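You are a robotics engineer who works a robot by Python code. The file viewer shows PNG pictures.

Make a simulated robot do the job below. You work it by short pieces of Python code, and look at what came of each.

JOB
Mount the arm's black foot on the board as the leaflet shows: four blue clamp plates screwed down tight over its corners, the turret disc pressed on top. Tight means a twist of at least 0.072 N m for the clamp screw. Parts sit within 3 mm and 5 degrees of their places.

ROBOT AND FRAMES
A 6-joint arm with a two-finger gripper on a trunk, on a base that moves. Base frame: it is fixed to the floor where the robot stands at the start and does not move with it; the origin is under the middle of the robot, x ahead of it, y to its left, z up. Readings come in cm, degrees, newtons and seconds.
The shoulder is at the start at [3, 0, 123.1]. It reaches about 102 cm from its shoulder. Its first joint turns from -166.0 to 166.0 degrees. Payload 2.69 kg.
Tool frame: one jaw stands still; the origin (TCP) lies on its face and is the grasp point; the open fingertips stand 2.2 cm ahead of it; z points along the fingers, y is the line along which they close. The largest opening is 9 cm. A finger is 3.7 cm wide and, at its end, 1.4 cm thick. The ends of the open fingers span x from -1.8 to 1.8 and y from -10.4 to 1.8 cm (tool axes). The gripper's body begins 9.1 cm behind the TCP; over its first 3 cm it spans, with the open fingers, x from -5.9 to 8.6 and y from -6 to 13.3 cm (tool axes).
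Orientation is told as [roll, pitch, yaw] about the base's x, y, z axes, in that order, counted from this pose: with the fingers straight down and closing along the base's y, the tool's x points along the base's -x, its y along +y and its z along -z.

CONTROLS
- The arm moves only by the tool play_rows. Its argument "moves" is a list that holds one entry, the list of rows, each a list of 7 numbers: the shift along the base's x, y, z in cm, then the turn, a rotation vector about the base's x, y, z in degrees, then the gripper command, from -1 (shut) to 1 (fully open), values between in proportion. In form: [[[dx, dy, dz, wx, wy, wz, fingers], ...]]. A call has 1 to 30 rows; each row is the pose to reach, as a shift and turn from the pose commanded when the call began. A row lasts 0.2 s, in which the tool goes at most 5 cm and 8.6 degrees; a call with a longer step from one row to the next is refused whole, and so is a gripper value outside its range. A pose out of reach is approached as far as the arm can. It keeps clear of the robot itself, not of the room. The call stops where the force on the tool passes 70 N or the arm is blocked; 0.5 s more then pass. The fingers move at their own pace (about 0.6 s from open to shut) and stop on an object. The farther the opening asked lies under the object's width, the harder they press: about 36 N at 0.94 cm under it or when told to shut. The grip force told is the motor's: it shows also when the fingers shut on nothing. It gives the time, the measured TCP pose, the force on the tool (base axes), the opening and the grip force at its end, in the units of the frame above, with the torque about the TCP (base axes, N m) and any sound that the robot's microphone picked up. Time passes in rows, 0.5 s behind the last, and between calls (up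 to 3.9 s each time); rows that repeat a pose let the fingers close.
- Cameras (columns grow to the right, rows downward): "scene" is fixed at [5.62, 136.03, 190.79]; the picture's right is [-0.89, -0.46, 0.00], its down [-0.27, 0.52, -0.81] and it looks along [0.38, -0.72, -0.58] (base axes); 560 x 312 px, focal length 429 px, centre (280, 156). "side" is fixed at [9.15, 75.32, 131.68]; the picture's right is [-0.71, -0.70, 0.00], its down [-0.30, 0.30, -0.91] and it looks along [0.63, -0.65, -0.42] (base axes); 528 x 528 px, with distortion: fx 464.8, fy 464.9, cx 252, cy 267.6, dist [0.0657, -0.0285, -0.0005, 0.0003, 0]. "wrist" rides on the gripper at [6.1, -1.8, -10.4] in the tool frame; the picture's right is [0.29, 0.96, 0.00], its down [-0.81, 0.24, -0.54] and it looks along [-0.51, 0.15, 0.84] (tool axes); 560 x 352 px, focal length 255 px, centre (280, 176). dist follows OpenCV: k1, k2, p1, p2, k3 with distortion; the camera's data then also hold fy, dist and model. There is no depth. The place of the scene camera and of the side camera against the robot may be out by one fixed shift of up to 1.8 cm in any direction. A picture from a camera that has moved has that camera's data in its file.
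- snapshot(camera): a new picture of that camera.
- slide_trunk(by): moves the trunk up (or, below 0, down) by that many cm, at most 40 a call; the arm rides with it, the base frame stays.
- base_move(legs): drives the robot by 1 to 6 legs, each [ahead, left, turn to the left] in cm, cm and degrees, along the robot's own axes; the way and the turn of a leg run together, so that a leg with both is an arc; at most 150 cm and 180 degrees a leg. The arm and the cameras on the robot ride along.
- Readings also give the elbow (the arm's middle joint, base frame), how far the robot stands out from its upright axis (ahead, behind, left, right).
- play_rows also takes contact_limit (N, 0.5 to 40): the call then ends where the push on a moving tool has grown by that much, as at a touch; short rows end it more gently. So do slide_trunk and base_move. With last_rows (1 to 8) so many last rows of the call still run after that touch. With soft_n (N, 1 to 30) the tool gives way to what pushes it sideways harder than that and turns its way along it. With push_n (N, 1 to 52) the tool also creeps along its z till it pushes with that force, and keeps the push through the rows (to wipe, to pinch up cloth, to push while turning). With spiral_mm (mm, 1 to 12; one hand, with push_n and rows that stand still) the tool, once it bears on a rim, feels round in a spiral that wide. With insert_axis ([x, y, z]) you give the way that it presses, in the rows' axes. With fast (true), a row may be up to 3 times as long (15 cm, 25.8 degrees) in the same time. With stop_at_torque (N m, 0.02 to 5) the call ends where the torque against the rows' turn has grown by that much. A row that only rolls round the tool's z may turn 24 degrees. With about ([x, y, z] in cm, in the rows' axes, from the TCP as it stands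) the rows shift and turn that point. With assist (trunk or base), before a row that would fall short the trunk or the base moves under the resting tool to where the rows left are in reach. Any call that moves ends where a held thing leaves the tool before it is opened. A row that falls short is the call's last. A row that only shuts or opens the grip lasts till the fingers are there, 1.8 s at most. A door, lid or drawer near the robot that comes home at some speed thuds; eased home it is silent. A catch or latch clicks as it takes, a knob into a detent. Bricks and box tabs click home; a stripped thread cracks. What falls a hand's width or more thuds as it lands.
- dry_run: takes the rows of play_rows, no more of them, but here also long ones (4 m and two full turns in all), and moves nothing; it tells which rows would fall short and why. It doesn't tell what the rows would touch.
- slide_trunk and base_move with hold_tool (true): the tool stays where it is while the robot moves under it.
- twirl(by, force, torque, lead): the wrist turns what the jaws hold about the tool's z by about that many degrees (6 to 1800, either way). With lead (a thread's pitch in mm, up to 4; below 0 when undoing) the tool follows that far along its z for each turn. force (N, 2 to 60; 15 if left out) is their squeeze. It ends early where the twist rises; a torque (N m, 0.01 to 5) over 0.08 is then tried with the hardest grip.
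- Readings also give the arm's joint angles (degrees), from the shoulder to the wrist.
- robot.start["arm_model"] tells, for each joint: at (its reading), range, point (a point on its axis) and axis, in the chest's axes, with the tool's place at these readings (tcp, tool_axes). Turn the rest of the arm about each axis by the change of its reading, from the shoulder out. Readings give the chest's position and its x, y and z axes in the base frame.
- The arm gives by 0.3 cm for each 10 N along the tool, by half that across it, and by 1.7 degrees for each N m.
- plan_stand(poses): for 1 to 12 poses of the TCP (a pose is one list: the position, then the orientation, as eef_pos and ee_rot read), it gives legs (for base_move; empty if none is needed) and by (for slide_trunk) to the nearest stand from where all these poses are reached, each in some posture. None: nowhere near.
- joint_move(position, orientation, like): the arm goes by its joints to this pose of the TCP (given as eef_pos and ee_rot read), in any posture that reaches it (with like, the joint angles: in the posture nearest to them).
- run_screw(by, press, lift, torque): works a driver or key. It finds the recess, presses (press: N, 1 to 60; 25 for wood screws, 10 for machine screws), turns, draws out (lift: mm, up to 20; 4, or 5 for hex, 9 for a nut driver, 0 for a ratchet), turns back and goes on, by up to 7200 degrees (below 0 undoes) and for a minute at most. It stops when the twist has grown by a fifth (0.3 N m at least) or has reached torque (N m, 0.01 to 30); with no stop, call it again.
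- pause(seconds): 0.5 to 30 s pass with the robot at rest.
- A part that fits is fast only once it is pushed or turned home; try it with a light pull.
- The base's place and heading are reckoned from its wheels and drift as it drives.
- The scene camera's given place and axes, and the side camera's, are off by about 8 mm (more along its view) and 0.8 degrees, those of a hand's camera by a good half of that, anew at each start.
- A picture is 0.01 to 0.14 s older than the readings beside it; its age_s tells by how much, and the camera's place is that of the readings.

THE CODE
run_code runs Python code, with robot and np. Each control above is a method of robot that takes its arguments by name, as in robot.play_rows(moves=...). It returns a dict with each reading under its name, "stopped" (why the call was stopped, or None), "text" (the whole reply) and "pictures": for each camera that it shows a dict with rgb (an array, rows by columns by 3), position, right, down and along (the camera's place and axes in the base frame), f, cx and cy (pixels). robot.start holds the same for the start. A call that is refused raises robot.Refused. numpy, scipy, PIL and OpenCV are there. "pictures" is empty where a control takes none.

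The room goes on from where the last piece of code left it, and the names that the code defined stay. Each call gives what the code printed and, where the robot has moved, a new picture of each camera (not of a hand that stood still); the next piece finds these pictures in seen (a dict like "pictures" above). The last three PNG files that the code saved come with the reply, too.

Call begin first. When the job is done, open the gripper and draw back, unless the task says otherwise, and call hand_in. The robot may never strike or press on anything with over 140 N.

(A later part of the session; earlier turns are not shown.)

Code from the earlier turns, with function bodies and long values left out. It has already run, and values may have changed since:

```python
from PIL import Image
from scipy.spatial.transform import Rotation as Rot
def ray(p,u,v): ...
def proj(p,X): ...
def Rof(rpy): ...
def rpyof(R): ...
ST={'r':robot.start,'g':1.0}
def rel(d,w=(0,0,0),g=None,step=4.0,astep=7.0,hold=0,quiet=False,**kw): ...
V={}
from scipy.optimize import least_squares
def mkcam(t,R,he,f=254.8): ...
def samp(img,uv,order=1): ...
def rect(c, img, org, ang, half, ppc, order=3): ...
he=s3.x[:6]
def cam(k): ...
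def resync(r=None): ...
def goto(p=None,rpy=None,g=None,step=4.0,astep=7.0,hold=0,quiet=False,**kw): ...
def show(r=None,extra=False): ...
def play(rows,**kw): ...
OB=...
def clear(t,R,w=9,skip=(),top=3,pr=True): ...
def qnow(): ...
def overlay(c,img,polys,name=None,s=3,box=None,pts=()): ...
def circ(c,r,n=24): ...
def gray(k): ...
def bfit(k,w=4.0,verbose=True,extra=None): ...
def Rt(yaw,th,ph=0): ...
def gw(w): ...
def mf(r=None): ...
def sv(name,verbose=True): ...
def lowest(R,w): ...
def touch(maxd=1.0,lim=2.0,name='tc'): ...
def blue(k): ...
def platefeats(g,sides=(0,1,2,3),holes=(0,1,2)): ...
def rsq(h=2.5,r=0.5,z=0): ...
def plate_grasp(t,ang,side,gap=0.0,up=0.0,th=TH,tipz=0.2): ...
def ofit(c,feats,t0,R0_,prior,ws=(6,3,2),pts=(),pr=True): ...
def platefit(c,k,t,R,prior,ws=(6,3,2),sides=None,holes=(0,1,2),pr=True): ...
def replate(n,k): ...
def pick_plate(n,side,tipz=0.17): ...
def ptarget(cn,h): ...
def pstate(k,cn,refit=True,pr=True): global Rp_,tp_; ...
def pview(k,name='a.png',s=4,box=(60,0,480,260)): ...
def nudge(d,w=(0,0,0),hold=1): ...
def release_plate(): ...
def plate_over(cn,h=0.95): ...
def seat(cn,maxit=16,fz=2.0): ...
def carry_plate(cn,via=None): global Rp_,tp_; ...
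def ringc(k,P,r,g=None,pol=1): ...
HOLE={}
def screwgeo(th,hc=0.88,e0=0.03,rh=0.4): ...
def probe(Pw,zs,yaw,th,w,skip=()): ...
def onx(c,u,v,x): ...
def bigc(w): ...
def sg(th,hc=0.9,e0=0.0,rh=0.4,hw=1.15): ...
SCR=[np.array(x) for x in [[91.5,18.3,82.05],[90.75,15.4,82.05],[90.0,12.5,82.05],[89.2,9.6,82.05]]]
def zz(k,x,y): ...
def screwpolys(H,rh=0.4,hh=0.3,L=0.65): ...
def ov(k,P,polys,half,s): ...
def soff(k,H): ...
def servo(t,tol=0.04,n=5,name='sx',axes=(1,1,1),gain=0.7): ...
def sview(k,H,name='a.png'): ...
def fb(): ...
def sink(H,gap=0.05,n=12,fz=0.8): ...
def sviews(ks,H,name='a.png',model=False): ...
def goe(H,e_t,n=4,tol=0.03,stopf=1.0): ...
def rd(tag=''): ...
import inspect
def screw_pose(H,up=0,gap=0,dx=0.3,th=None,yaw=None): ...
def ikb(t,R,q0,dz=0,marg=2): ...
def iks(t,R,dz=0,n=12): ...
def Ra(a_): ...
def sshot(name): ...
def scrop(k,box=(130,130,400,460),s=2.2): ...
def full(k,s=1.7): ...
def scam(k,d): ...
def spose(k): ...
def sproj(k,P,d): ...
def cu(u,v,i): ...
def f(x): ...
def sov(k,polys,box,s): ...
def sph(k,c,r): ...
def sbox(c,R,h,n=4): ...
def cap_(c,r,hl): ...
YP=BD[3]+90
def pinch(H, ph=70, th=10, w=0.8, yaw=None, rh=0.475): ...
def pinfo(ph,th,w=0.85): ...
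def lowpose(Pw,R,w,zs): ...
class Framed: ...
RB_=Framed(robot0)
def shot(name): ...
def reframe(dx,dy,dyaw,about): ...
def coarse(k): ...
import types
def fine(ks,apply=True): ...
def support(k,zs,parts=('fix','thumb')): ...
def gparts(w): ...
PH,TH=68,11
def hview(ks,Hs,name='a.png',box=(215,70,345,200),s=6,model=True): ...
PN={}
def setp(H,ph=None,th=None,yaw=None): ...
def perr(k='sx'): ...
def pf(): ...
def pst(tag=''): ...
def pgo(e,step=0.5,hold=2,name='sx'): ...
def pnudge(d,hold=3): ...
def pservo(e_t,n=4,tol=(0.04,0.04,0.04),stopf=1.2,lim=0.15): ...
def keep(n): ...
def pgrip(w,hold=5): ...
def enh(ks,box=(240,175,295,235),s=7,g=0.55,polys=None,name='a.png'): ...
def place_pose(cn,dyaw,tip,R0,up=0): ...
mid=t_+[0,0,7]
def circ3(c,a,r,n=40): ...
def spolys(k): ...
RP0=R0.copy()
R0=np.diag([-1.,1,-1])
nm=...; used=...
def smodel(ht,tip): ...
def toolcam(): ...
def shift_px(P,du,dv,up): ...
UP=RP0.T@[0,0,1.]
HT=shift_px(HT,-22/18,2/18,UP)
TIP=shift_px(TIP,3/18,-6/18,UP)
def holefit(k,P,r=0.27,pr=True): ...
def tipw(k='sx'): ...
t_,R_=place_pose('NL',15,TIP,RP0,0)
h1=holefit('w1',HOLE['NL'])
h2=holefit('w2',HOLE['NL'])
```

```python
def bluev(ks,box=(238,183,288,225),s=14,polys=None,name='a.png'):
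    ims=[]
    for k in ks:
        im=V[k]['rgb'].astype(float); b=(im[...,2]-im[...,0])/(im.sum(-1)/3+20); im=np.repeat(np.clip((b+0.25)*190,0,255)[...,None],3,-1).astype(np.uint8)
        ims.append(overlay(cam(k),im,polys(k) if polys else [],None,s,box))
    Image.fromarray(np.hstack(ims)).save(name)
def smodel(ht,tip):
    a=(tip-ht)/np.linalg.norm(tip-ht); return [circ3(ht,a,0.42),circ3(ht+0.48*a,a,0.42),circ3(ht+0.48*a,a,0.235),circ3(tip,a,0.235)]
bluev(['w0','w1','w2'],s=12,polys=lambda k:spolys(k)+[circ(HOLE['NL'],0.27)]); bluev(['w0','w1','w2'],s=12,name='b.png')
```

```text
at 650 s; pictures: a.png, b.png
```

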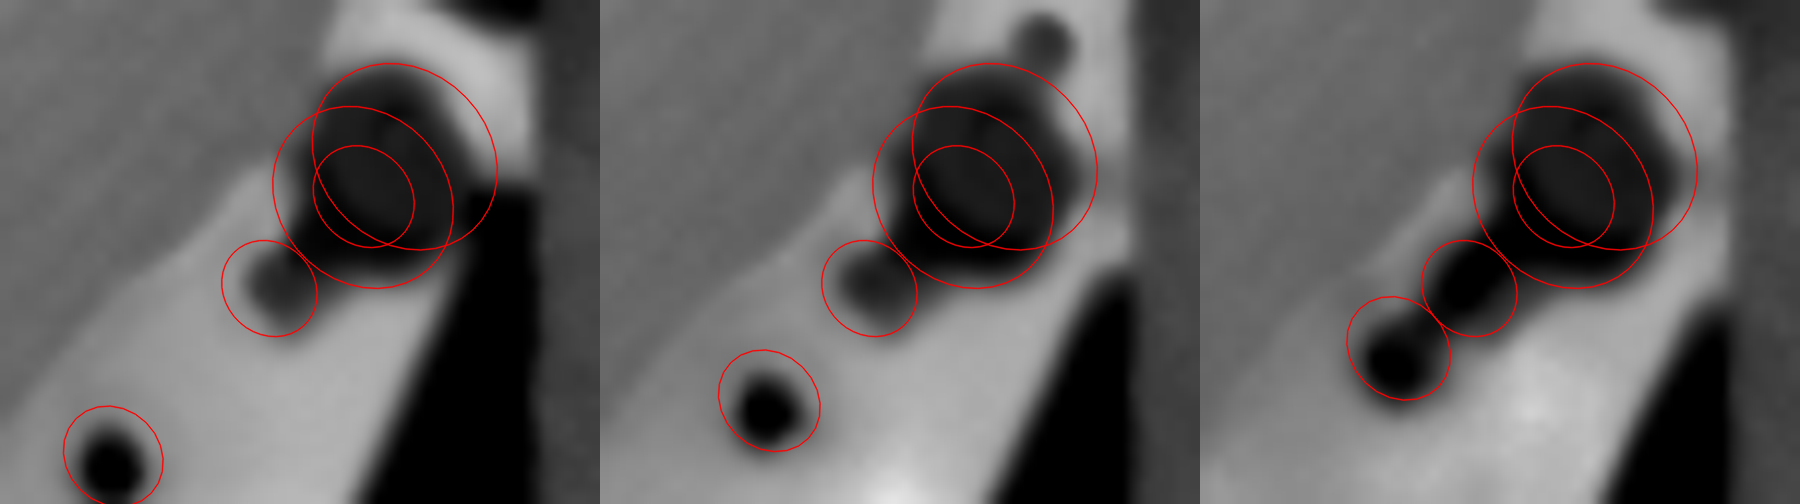

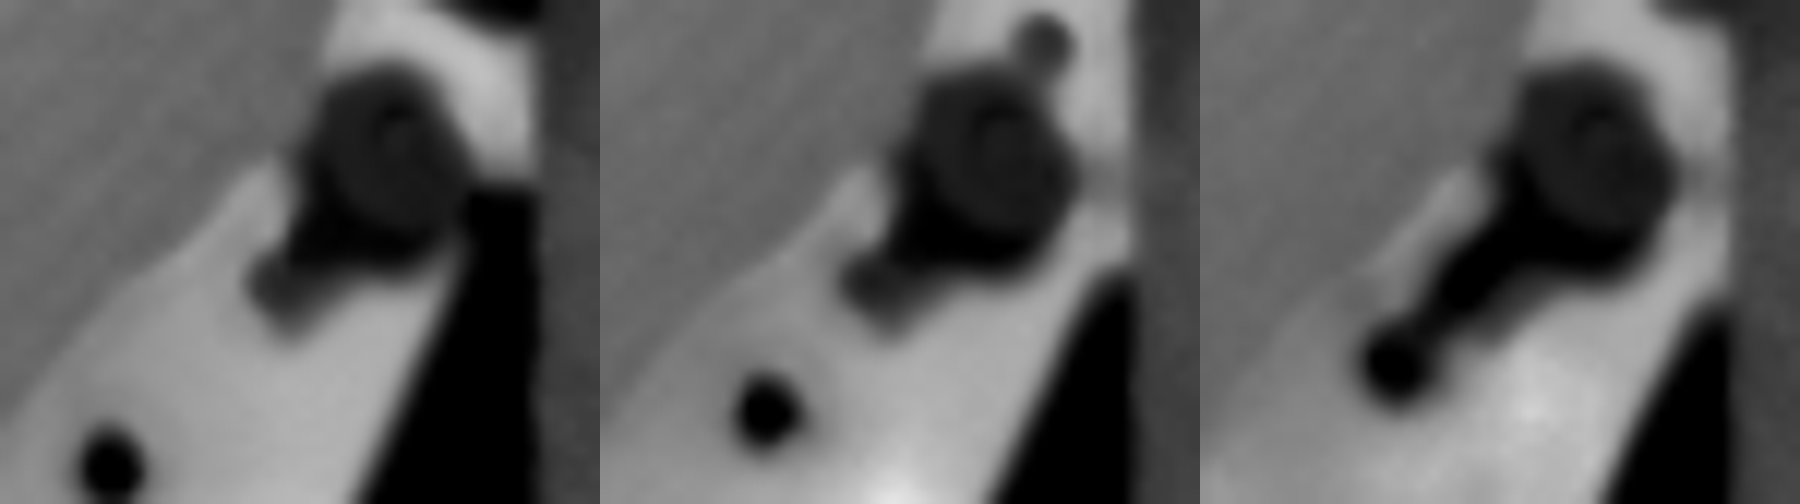

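```python
TIP=shift_px(TIP,0.2,0.35,UP); HT=shift_px(HT,0.2,0.1,UP)
def upright(R,gain=0.8):
    a=R@(HT-TIP); a/=np.linalg.norm(a); ax=np.cross(a,[0,0,1.]); return Rot.from_rotvec(ax*gain).as_matrix()@R
RI=upright(R_); print(Rot.from_matrix(RI@R_.T).as_rotvec(degrees=True)); HG=(h1+h2)/2
def terr(k='sx'): return tipw(k)-HG
def tst(tag=''): print(tag,'tip-hole',terr().round(3),'F',mf().round(1),'w',ST['r']['grip_width'],'gf',ST['r']['grip_force'])
def tgo(up,step=0.15): goto(HG+[0,0,up]-RI@TIP,RI,step=step,astep=1.5,quiet=True,hold=2); sv('sx',False); tst()
def tservo(up,n=6,tol=0.025,zt=0.06,stopf=1.0):
    for i in range(n):
        d=[0,0,up]-terr()
        if np.hypot(*d[:2])<tol and abs(d[2])<zt: return True
        nudge(np.clip(d*(0.8 if i==0 else 0.5),-0.12,0.12),hold=3); sv('sx',False); tst()
        if np.linalg.norm(mf())>stopf: break
    return False
tgo(0.8); HG=holefit('sx',HG); tgo(0.3); tservo(0.25); keep('w3')
enh(['w3'],box=(235,180,290,230),s=15,polys=lambda k:spolys(k)+[circ(HG,0.27)]); enh(['w3'],box=(235,180,290,230),s=15,name='b.png')
```

```text
[ 3.814 -1.769  0.   ]
 tip-hole [ 0.033 -0.035  0.795] F [-0.  -0.3 -0.1] w 0.8 gf 3.5
hole sx offset [ 0.002 -0.008] r 0.254 n 45 mad 0.92
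 tip-hole [-0.035  0.076  0.304] F [ 0.3 -0.4 -0.1] w 0.8 gf 4.1
 tip-hole [-0.032  0.076  0.309] F [-0.2  0.1 -0.3] w 0.8 gf 3.6
 tip-hole [0.019 0.029 0.286] F [ 0.2  0.2 -0. ] w 0.8 gf 2.8
 tip-hole [ 0.066 -0.017  0.159] F [ 0.2 -0.1 -0.4] w 0.8 gf 4.3
 tip-hole [0.022 0.021 0.303] F [-0.1 -0.1  0. ] w 0.8 gf 3.6
 tip-hole [0.021 0.016 0.298] F [ 0.2 -0.  -0.3] w 0.8 gf 3.6
 tip-hole [-0.019 -0.074  0.284] F [-0.1  0.1 -0.2] w 0.8 gf 3.3
at 659 s; pictures: scene, wrist, side, a.png, b.png
```

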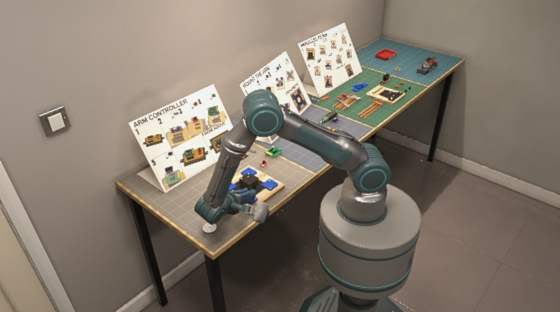

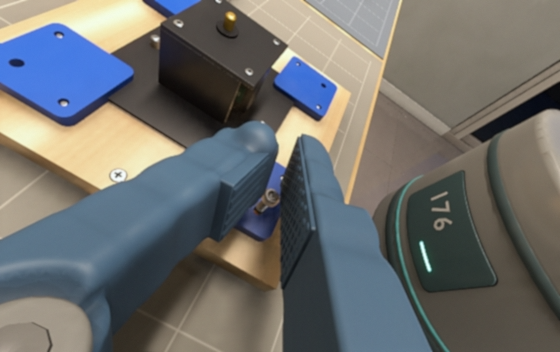

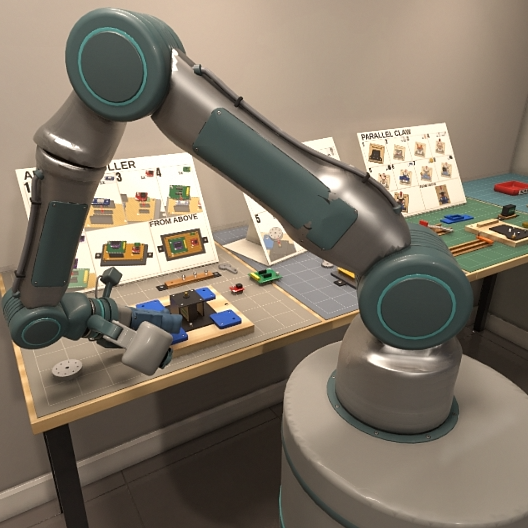

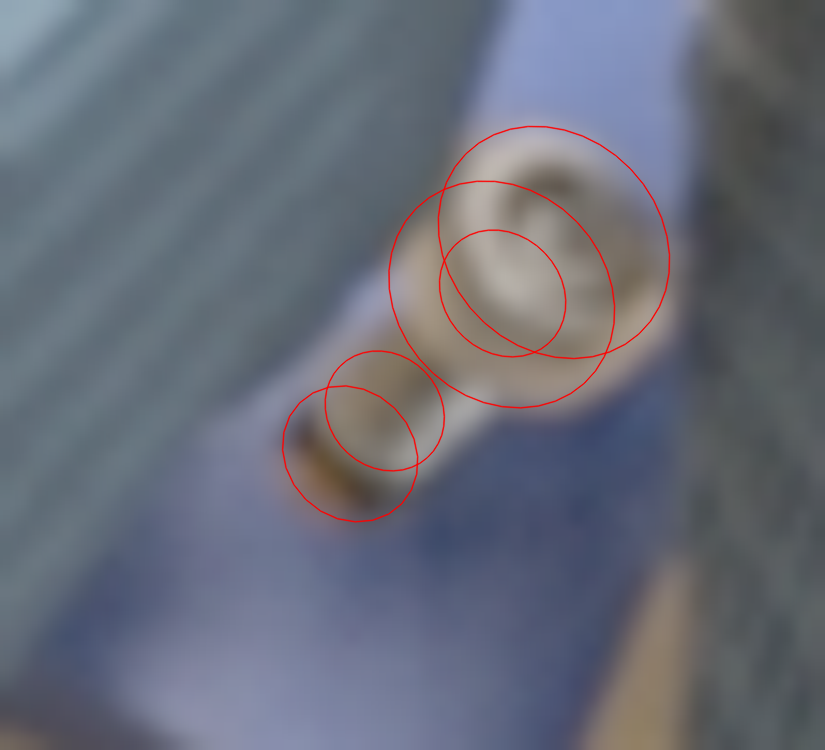

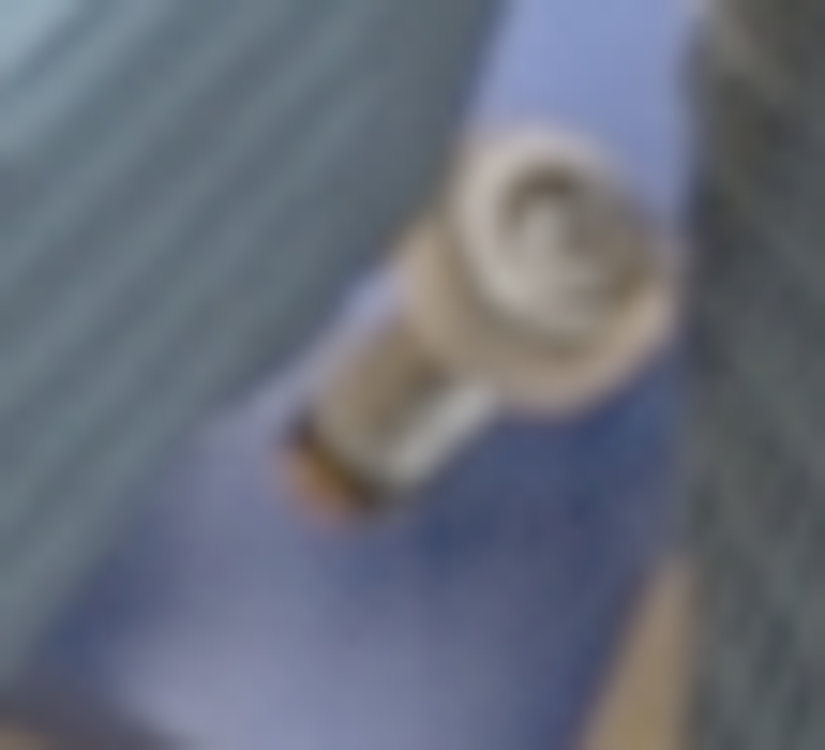

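```python
TIP=shift_px(TIP,0.05,0.8,UP); HT=shift_px(HT,0.4,0.4,UP)
def smodel(ht,tip):
    a=(tip-ht)/np.linalg.norm(tip-ht); return [circ3(ht+0.05*a,a,0.45),circ3(ht+0.42*a,a,0.46),circ3(tip-0.04*a,a,0.245)]
def centre(up,n=14,tol=0.03,zt=0.07):
    for i in range(n):
        e=terr(); d=[0,0,up]-e
        if np.hypot(*d[:2])<tol and abs(d[2])<zt: return True
        nudge(np.clip(d*0.55,-0.1,0.1),hold=2); sv('sx',False); tst()
        if np.linalg.norm(mf())>1.2: break
    return False
ok=centre(0.12); print(ok); keep('w4')
if ok:
    for i in range(3):
        e=terr(); nudge([-0.3*e[0],-0.3*e[1],-0.1],hold=3); sv('sx',False); tst('down')
        if mf()[2]>0.8 or (terr()[2]>-0.02 and np.hypot(*terr()[:2])>0.05): break
keep('w5')
enh(['w4','w5'],box=(240,185,290,225),s=16,polys=lambda k:spolys(k)+[circ(HG,0.27)]); enh(['w4','w5'],box=(240,185,290,225),s=16,name='b.png')
```

```text
tip-hole [-0.025  0.017  0.159] F [ 0.   0.1 -0.3] w 0.8 gf 3.0
 tip-hole [0.064 0.109 0.141] F [0.2 0.2 0.3] w 0.8 gf 3.5
 tip-hole [0.016 0.012 0.119] F [-0.  -0.1 -0.6] w 0.8 gf 4.1
True
down tip-hole [-0.07   0.008  0.006] F [-0.1  0.   0. ] w 0.8 gf 3.9
at 662 s; pictures: scene, wrist, side, a.png, b.png
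```

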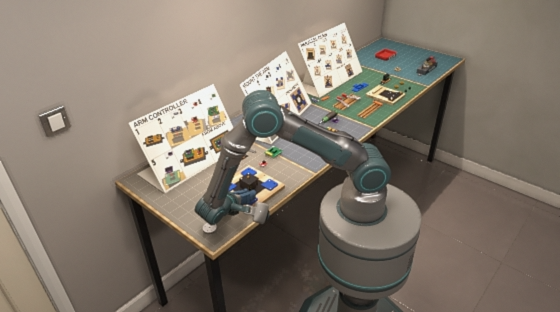

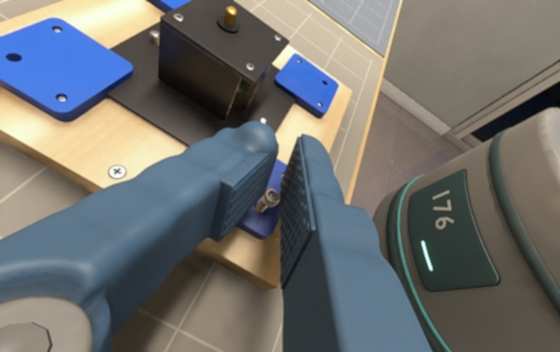

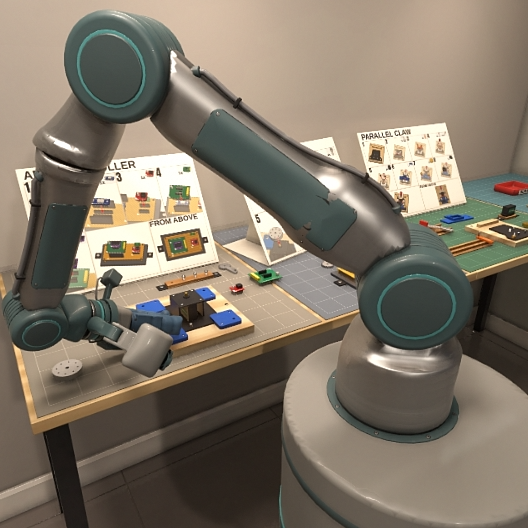

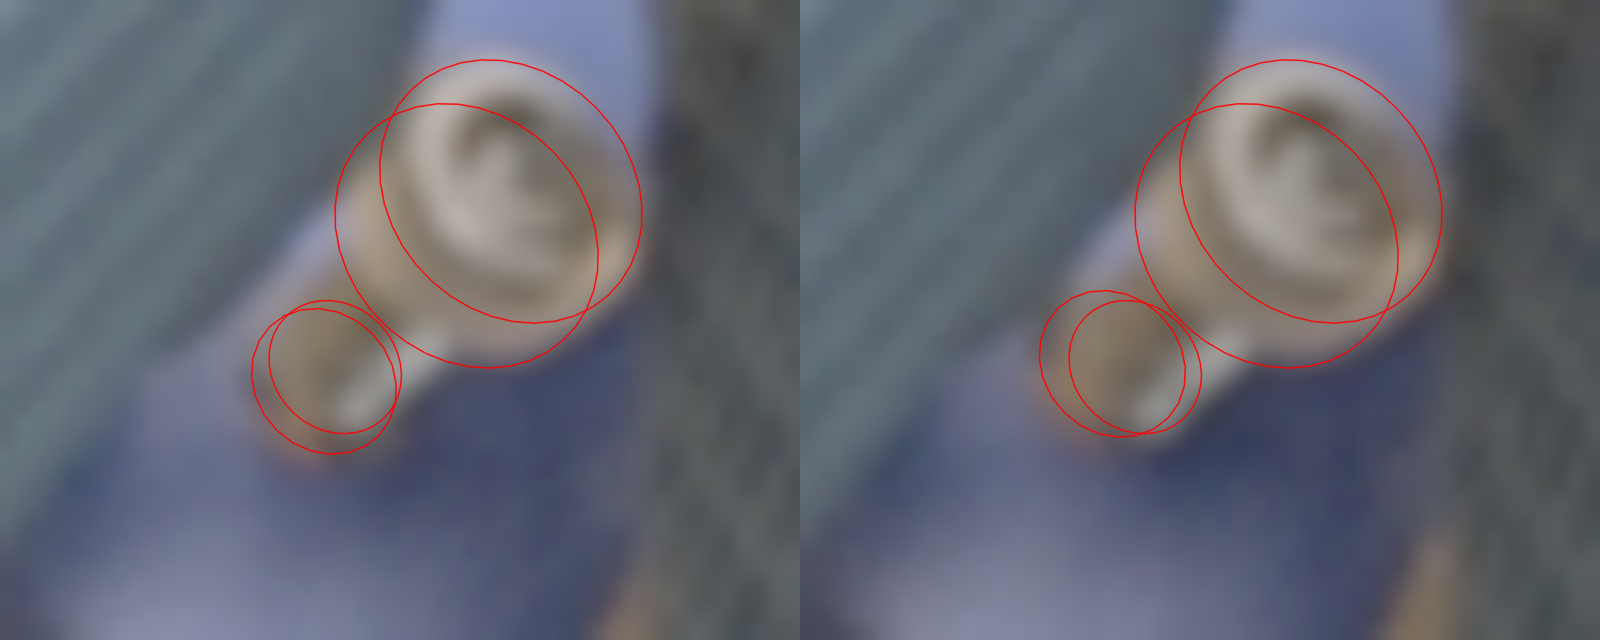

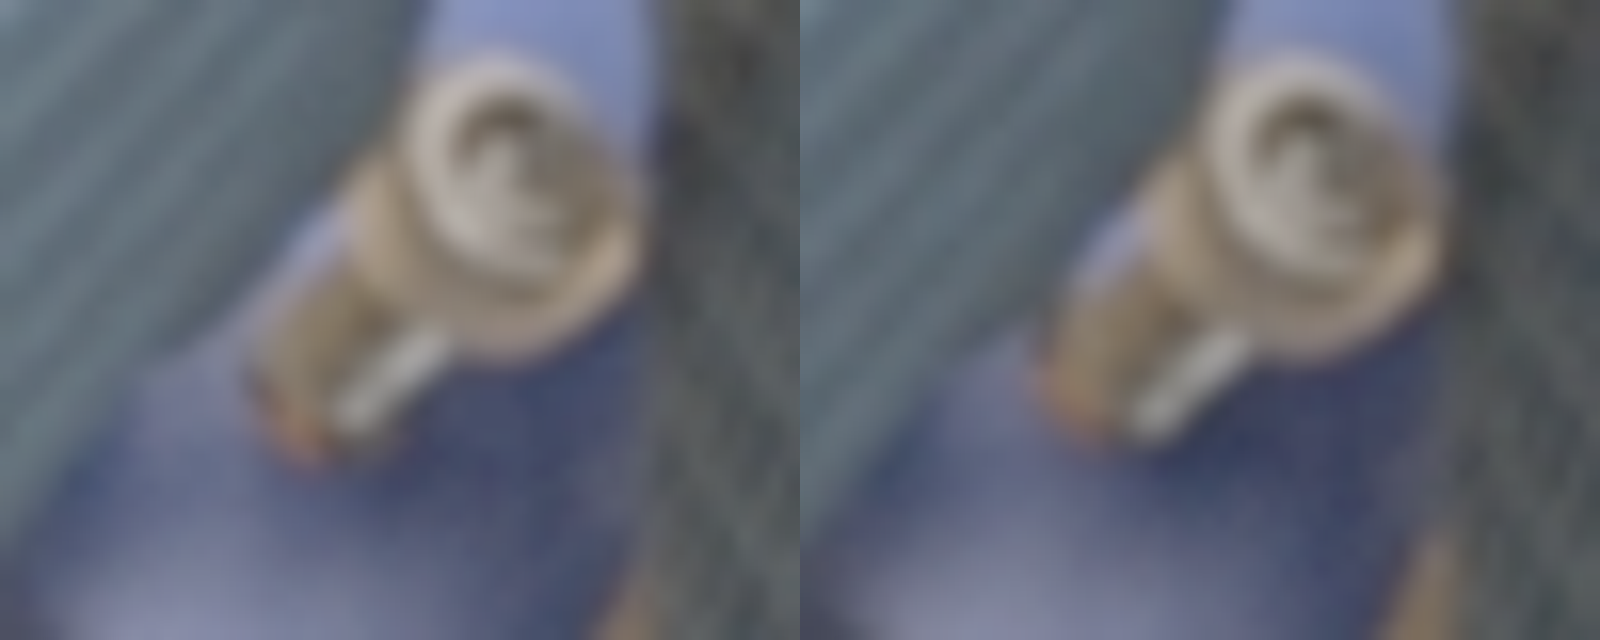

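```python
for i in range(8):
    e=terr(); lat=np.hypot(*e[:2])
    dz=-0.08 if (lat<0.04 or e[2]<-0.15) else 0.0
    nudge([-0.45*e[0],-0.45*e[1],dz],hold=3); sv('sx',False); tst()
    if np.linalg.norm(mf())>1.0 or terr()[2]<-0.3: break
keep('w6')
enh(['w5','w6'],box=(240,185,290,225),s=16,polys=lambda k:spolys(k)+[circ(HG,0.27)]); enh(['w5','w6'],box=(240,185,290,225),s=16,name='b.png')
```

```text
tip-hole [-0.067  0.009  0.013] F [-0.1 -0.1 -0.2] w 0.8 gf 3.7
 tip-hole [ 0.069  0.007 -0.012] F [ 0.1  0.2 -0. ] w 0.8 gf 4.1
 tip-hole [-0.019  0.005 -0.027] F [-0.7  0.2 -0.4] w 0.8 gf 3.8
 tip-hole [-0.02   0.005 -0.035] F [-0.  -0.1 -0.3] w 0.8 gf 3.4
 tip-hole [-0.007  0.043 -0.116] F [-0.5  0.2 -0.1] w 0.8 gf 3.7
 tip-hole [-0.057 -0.007 -0.085] F [0.  0.1 0.1] w 0.8 gf 3.5
 tip-hole [-0.059 -0.007 -0.086] F [-0.4  0.1 -0.3] w 0.8 gf 3.7
 tip-hole [-0.009 -0.055 -0.105] F [ 0.3 -0.3 -0. ] w 0.8 gf 3.2
at 669 s; pictures: scene, wrist, side, a.png, b.png
```

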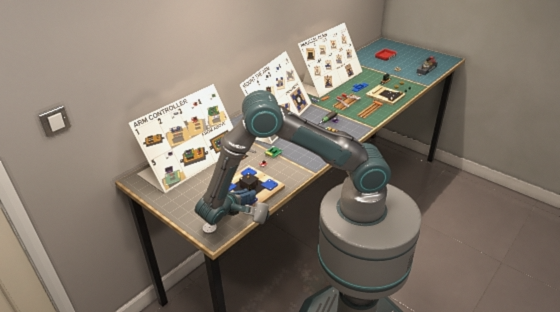

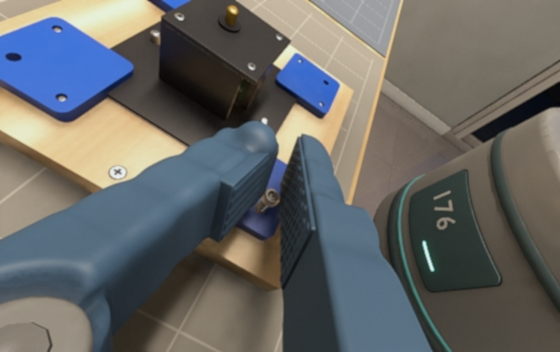

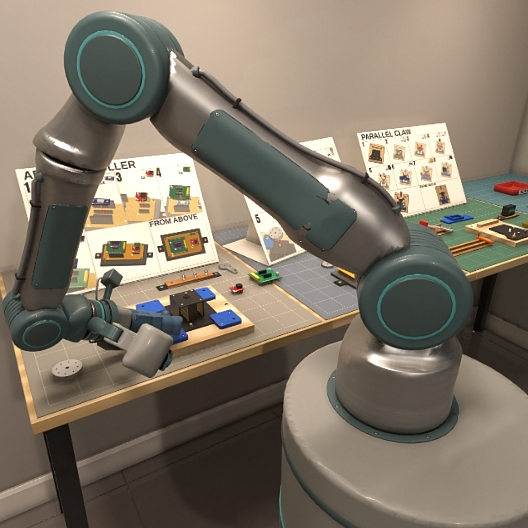

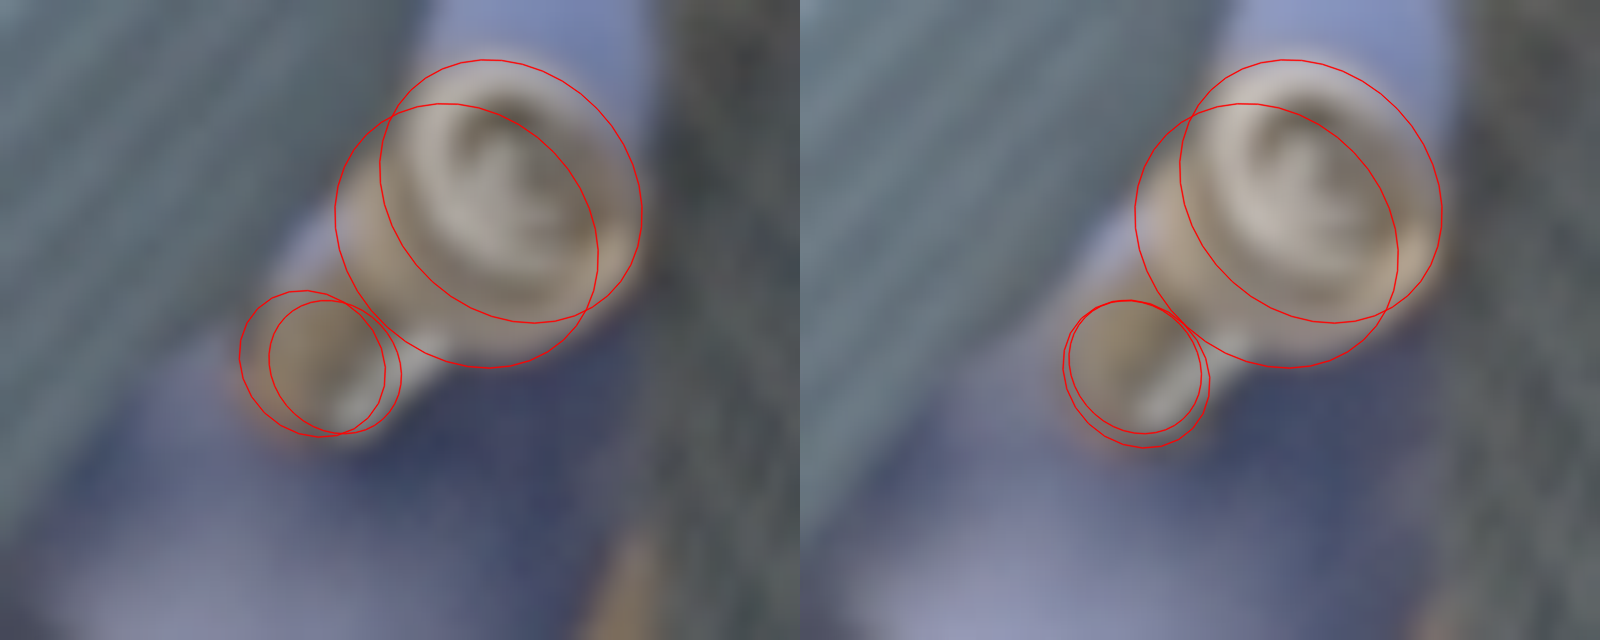

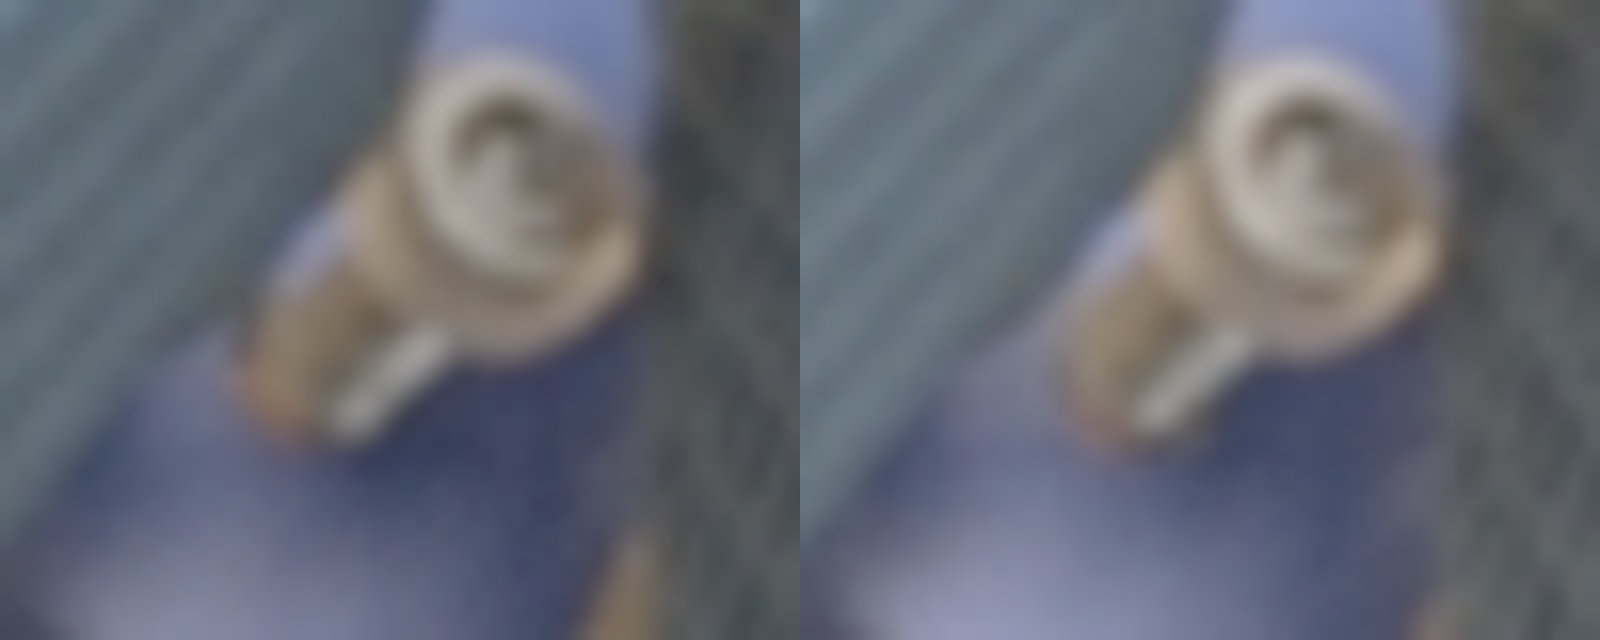

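```python
ks=[]
for i in range(4):
    e=terr(); nudge([-0.3*e[0],-0.3*e[1],-0.09],hold=3); sv('sx',False); tst(); keep('x%d'%i); ks.append('x%d'%i)
    if np.linalg.norm(mf())>1.0: break
enh(ks,box=(248,187,284,221),s=13,name='b.png')
```

```text
tip-hole [ 0.037 -0.102 -0.222] F [-0.2 -0.2 -0. ] w 0.8 gf 3.1
 tip-hole [ 0.044 -0.062 -0.311] F [-0.   0.2  0. ] w 0.8 gf 3.3
 tip-hole [ 0.084 -0.108 -0.457] F [-0.2 -0.1 -0.4] w 0.8 gf 3.3
 tip-hole [-0.002 -0.061 -0.489] F [-0.2 -0.1  0.2] w 0.8 gf 3.2
at 673 s; pictures: scene, wrist, side, b.png
```

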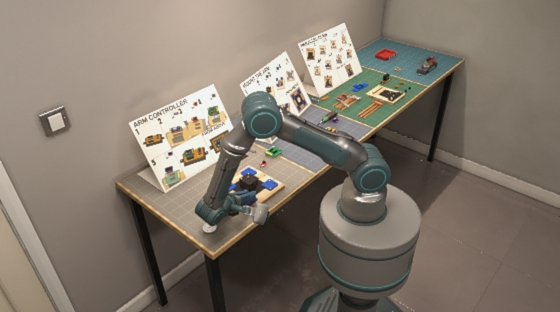

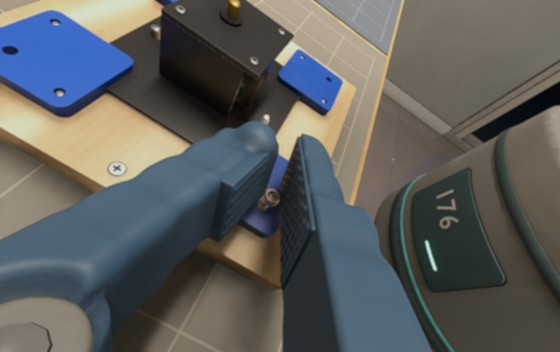

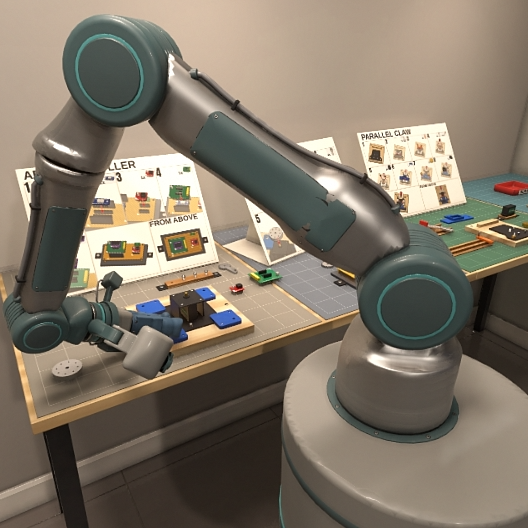

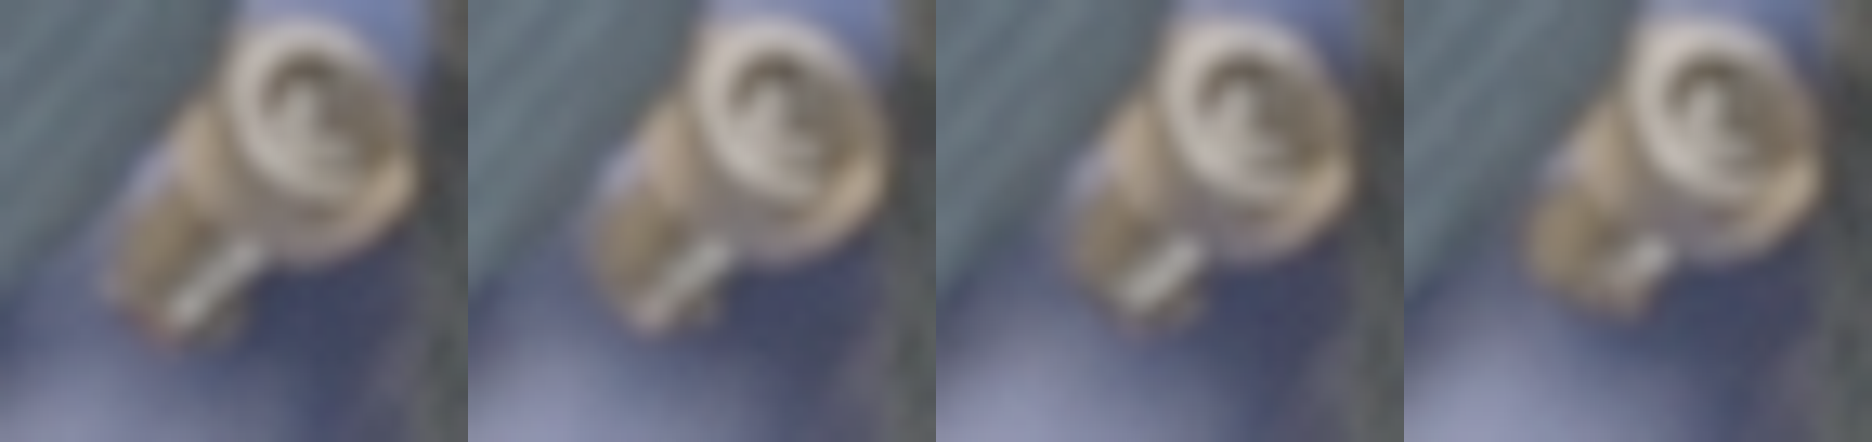

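```python
for i in range(4):
    e=terr(); nudge([-0.3*(e[0]-0.03),-0.3*(e[1]+0.07),-0.08],hold=3); sv('sx',False); tst()
    if np.linalg.norm(mf())>0.9 or terr()[2]<-0.64: break
keep('x4')
play([[0,0,0,0,0,0,gw(1.15)]]*5); sv('sx',False); tst('open'); keep('x5')
uh=RI[:,1]*[1,1,0]; uh/=np.linalg.norm(uh)
rel(0.12*uh+[0,0,0.3],step=0.1,quiet=True,hold=1); rel([0,0,1.2],step=0.3,quiet=True,hold=1); sv('sx',False); tst(); keep('x6')
enh(['x4','x5','x6'],box=(235,180,290,230),s=11,name='b.png')
```

```text
tip-hole [-0.001 -0.019 -0.617] F [ 0.2  0.2 -0.1] w 0.8 gf 3.4
 tip-hole [ 0.084  0.067 -0.723] F [-0.7  0.2  0. ] w 0.8 gf 2.8
open tip-hole [ 0.039 -0.031 -0.745] F [ 0.   0.2 -0. ] w 1.2 gf 0.1
 tip-hole [-0.012 -0.028  0.826] F [-0.7  0.5 -0.1] w 1.2 gf 0.0
at 678 s; pictures: scene, wrist, side, b.png
```

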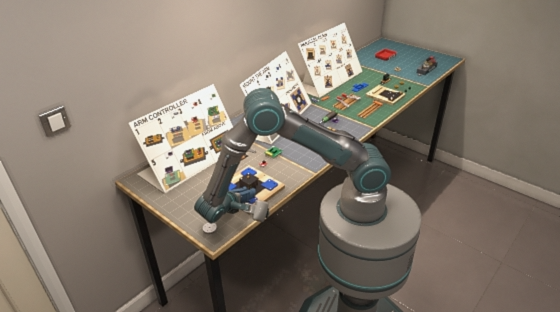

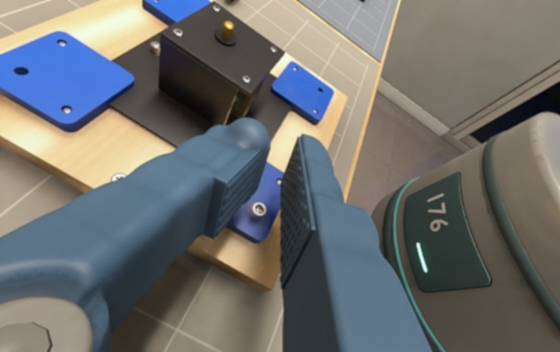

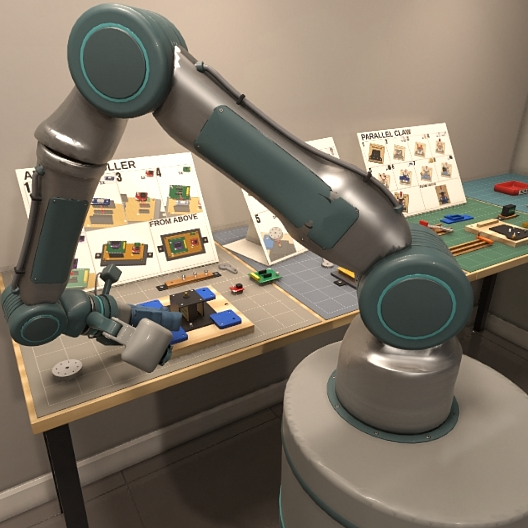

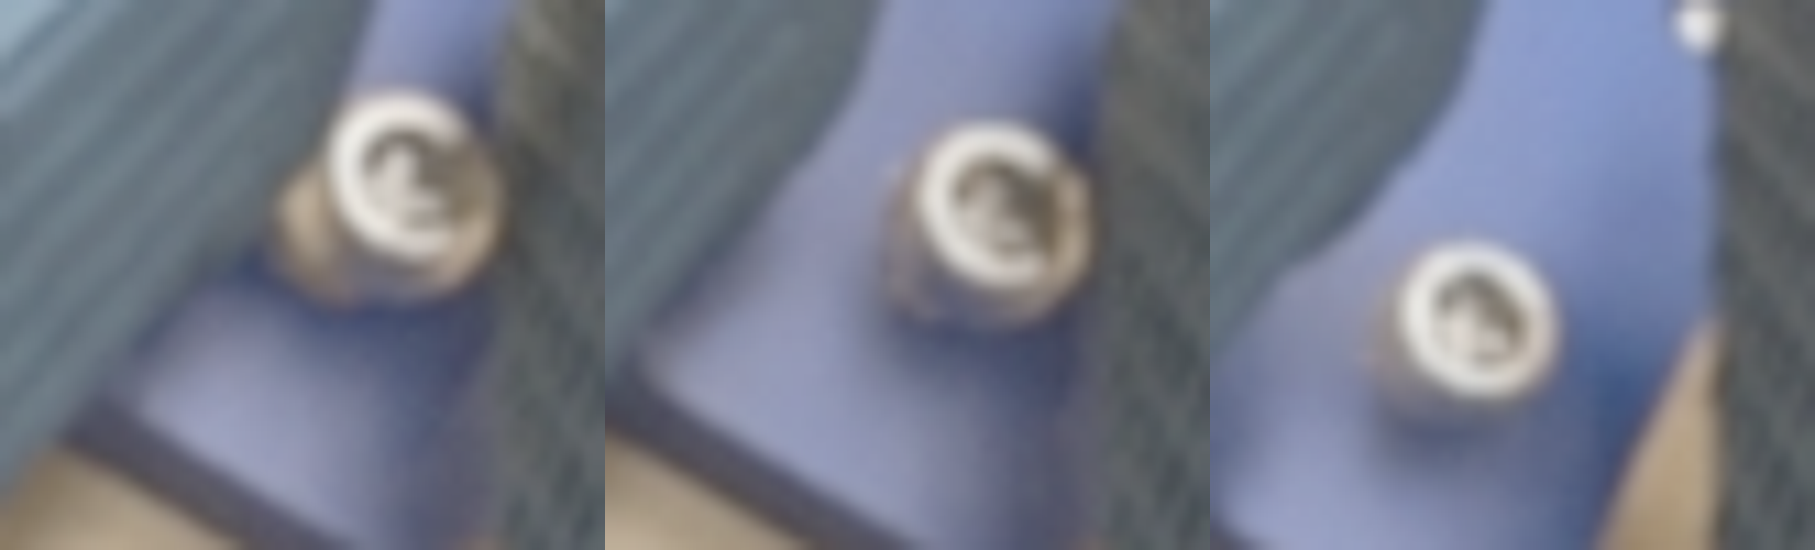

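```python
TIP0=TIP.copy(); HT0=HT.copy(); print(TIP0,HT0)
rel([0,0,6],step=1.5,quiet=True)
def dry(t,R):
    row=[*map(float,RB_.R.T@(np.array(t)-ST['cp'])),*map(float,RB_.R.T@Rot.from_matrix(R@ST['cR'].T).as_rotvec(degrees=True)),ST['g']]
    return RB_.r.dry_run(moves=[[row]])['text']
def addscrew(cn):
    P=HOLE[cn].copy(); OB['s'+cn]=lambda X,P=P:np.hypot(np.maximum(np.hypot(X[:,0]-P[0],X[:,1]-P[1])-0.5,0),np.maximum(X[:,2]-P[2]-1.0,0))
addscrew('NL')
RU=Rt(YP,9,65)
for cn,dy in (('NR',28),('NR',35),('FR',-25),('FR',-30),('FL',10)):
    t_,R_=place_pose(cn,dy,TIP,RU,-0.7); print(cn,dy,ikb(t_,R_,qnow())[0].round(0),dry(t_,R_)[:300]); clear(t_,R_,1.2,skip=('p'+cn,'board'),top=3)
```

```text
[-2.796 -0.653  1.21 ] [-1.308 -0.384  0.493]
NR 28 [-27.  43.   0. 133. -70.  67. -14.] every row is in reach
clear [(0.86, 'thumb', 'foot'), (2.46, 'fix', 'table'), (2.56, 'body', 'foot')]
NR 35 [-28.  42.   0. 137. -78.  65. -10.] every row is in reach
clear [(1.15, 'thumb', 'foot'), (2.46, 'fix', 'table'), (2.7, 'body', 'pNL')]
FR -25 [ -7.  62.   0.  77. -36.  99. -35.] every row is in reach
clear [(2.45, 'body', 'pFL'), (2.45, 'fix', 'table'), (2.69, 'thumb', 'table')]
FR -30 [ -5.  64.   0.  73. -33. 101. -34.] every row is in reach
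clear [(2.45, 'fix', 'table'), (2.69, 'thumb', 'table'), (2.77, 'wrist', 'leafL')]
FL 10 [-25.  59.   0.  83. -49.  89. -40.] every row is in reach
clear [(2.44, 'fix', 'table'), (2.68, 'thumb', 'table'), (3.73, 'fix', 'foot')]
at 679 s; pictures: scene, wrist, side
```

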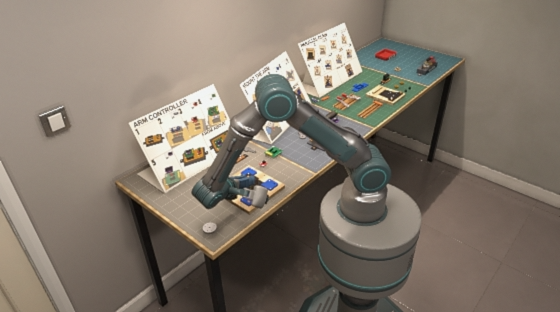

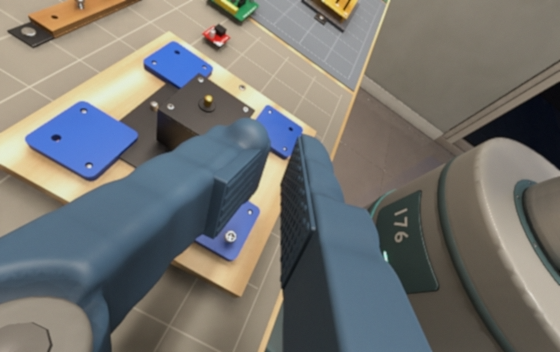

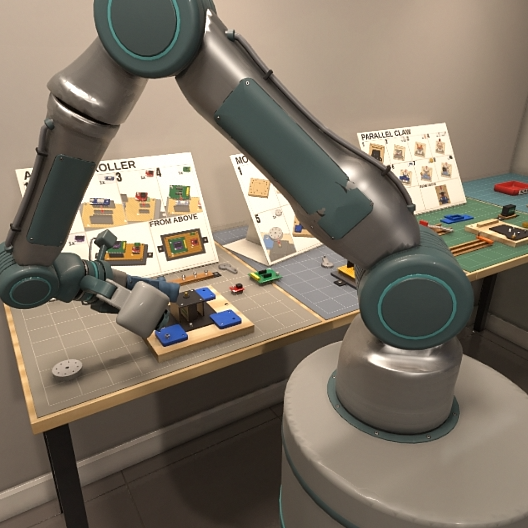

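```python
def lineclear(p1,R1,w,n=12):
    sl=Slerp([0,1],Rot.from_matrix([ST['cR'],R1])); return min(clear(ST['cp']+(p1-ST['cp'])*s,sl(s).as_matrix(),w,pr=False) for s in np.linspace(0,1,n))
from scipy.spatial.transform import Slerp
def headfit(k,H,pr=True):
    c=cam(k); im=rect(c,V[k]['rgb'],H,0,0.75,60).astype(float); n=im.shape[0]; g=im.min(-1)
    yy,xx=np.mgrid[:n,:n]; best=(-1e9,)
    for dy in np.arange(-15,15.1,1):
        for dx in np.arange(-15,15.1,1):
            rr=np.hypot(yy-(n-1)/2-dy,xx-(n-1)/2-dx)/60; s=g[(rr>0.26)&(rr<0.38)].mean()-0.7*g[(rr>0.46)&(rr<0.54)].mean()-0.3*g[rr<0.2].mean()
            if s>best[0]: best=(s,dy,dx)
    P=np.array(H)+[-best[1]/60,-best[2]/60,0]
    if pr: print('head',k,'offset (u,f)',(PN['B']@(P-H))[:2].round(3),'score',round(best[0]))
    return P
def approach(i):
    setp(SCR[i]); p1=PN['t']+np.array([0.4,0,7.5])@PN['B']; c=lineclear(p1,PN['R'],1.8); print('path clear',c); assert c>2
    goto(p1,PN['R'],g=gw(1.8),step=3,astep=5,quiet=True); pgo([0.4,0,3.0],step=1.5); pgo([0.4,0,1.5]); pst(); keep('u1'); a=headfit('u1',SCR[i])
    pgo([0.4,0,0.7],step=0.25); pst(); keep('u2'); b=headfit('u2',SCR[i]); return (a+b)/2
print(headfit('u1',SCR[0]),headfit('u2',SCR[0]))
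Hh=approach(1)
Image.fromarray(np.hstack([overlay(cam(k),V[k]['rgb'],[circ(Hh,0.38)],None,8,(230,150,310,230)) for k in('u1','u2')])).save('a.png')
```

```text
head u1 offset (u,f) [0.047 0.082] score 73
head u2 offset (u,f) [0.047 0.082] score 103
[91.452 18.289 82.073] [91.452 18.289 82.073]
path clear 2.57
 e [0.469 0.033 1.542] a [-0.  -0.3  0.1] F [ 0.   0.5 -0.1] w 1.8 gf 0.1
head u1 offset (u,f) [-0.058  0.088] score 106
 e [ 0.467 -0.041  0.778] a [-0.3  0.   0.1] F [-0.  -0.5 -0.2] w 1.8 gf 0.0
head u2 offset (u,f) [-0.046  0.108] score 104
at 685 s; pictures: scene, wrist, side, a.png
```

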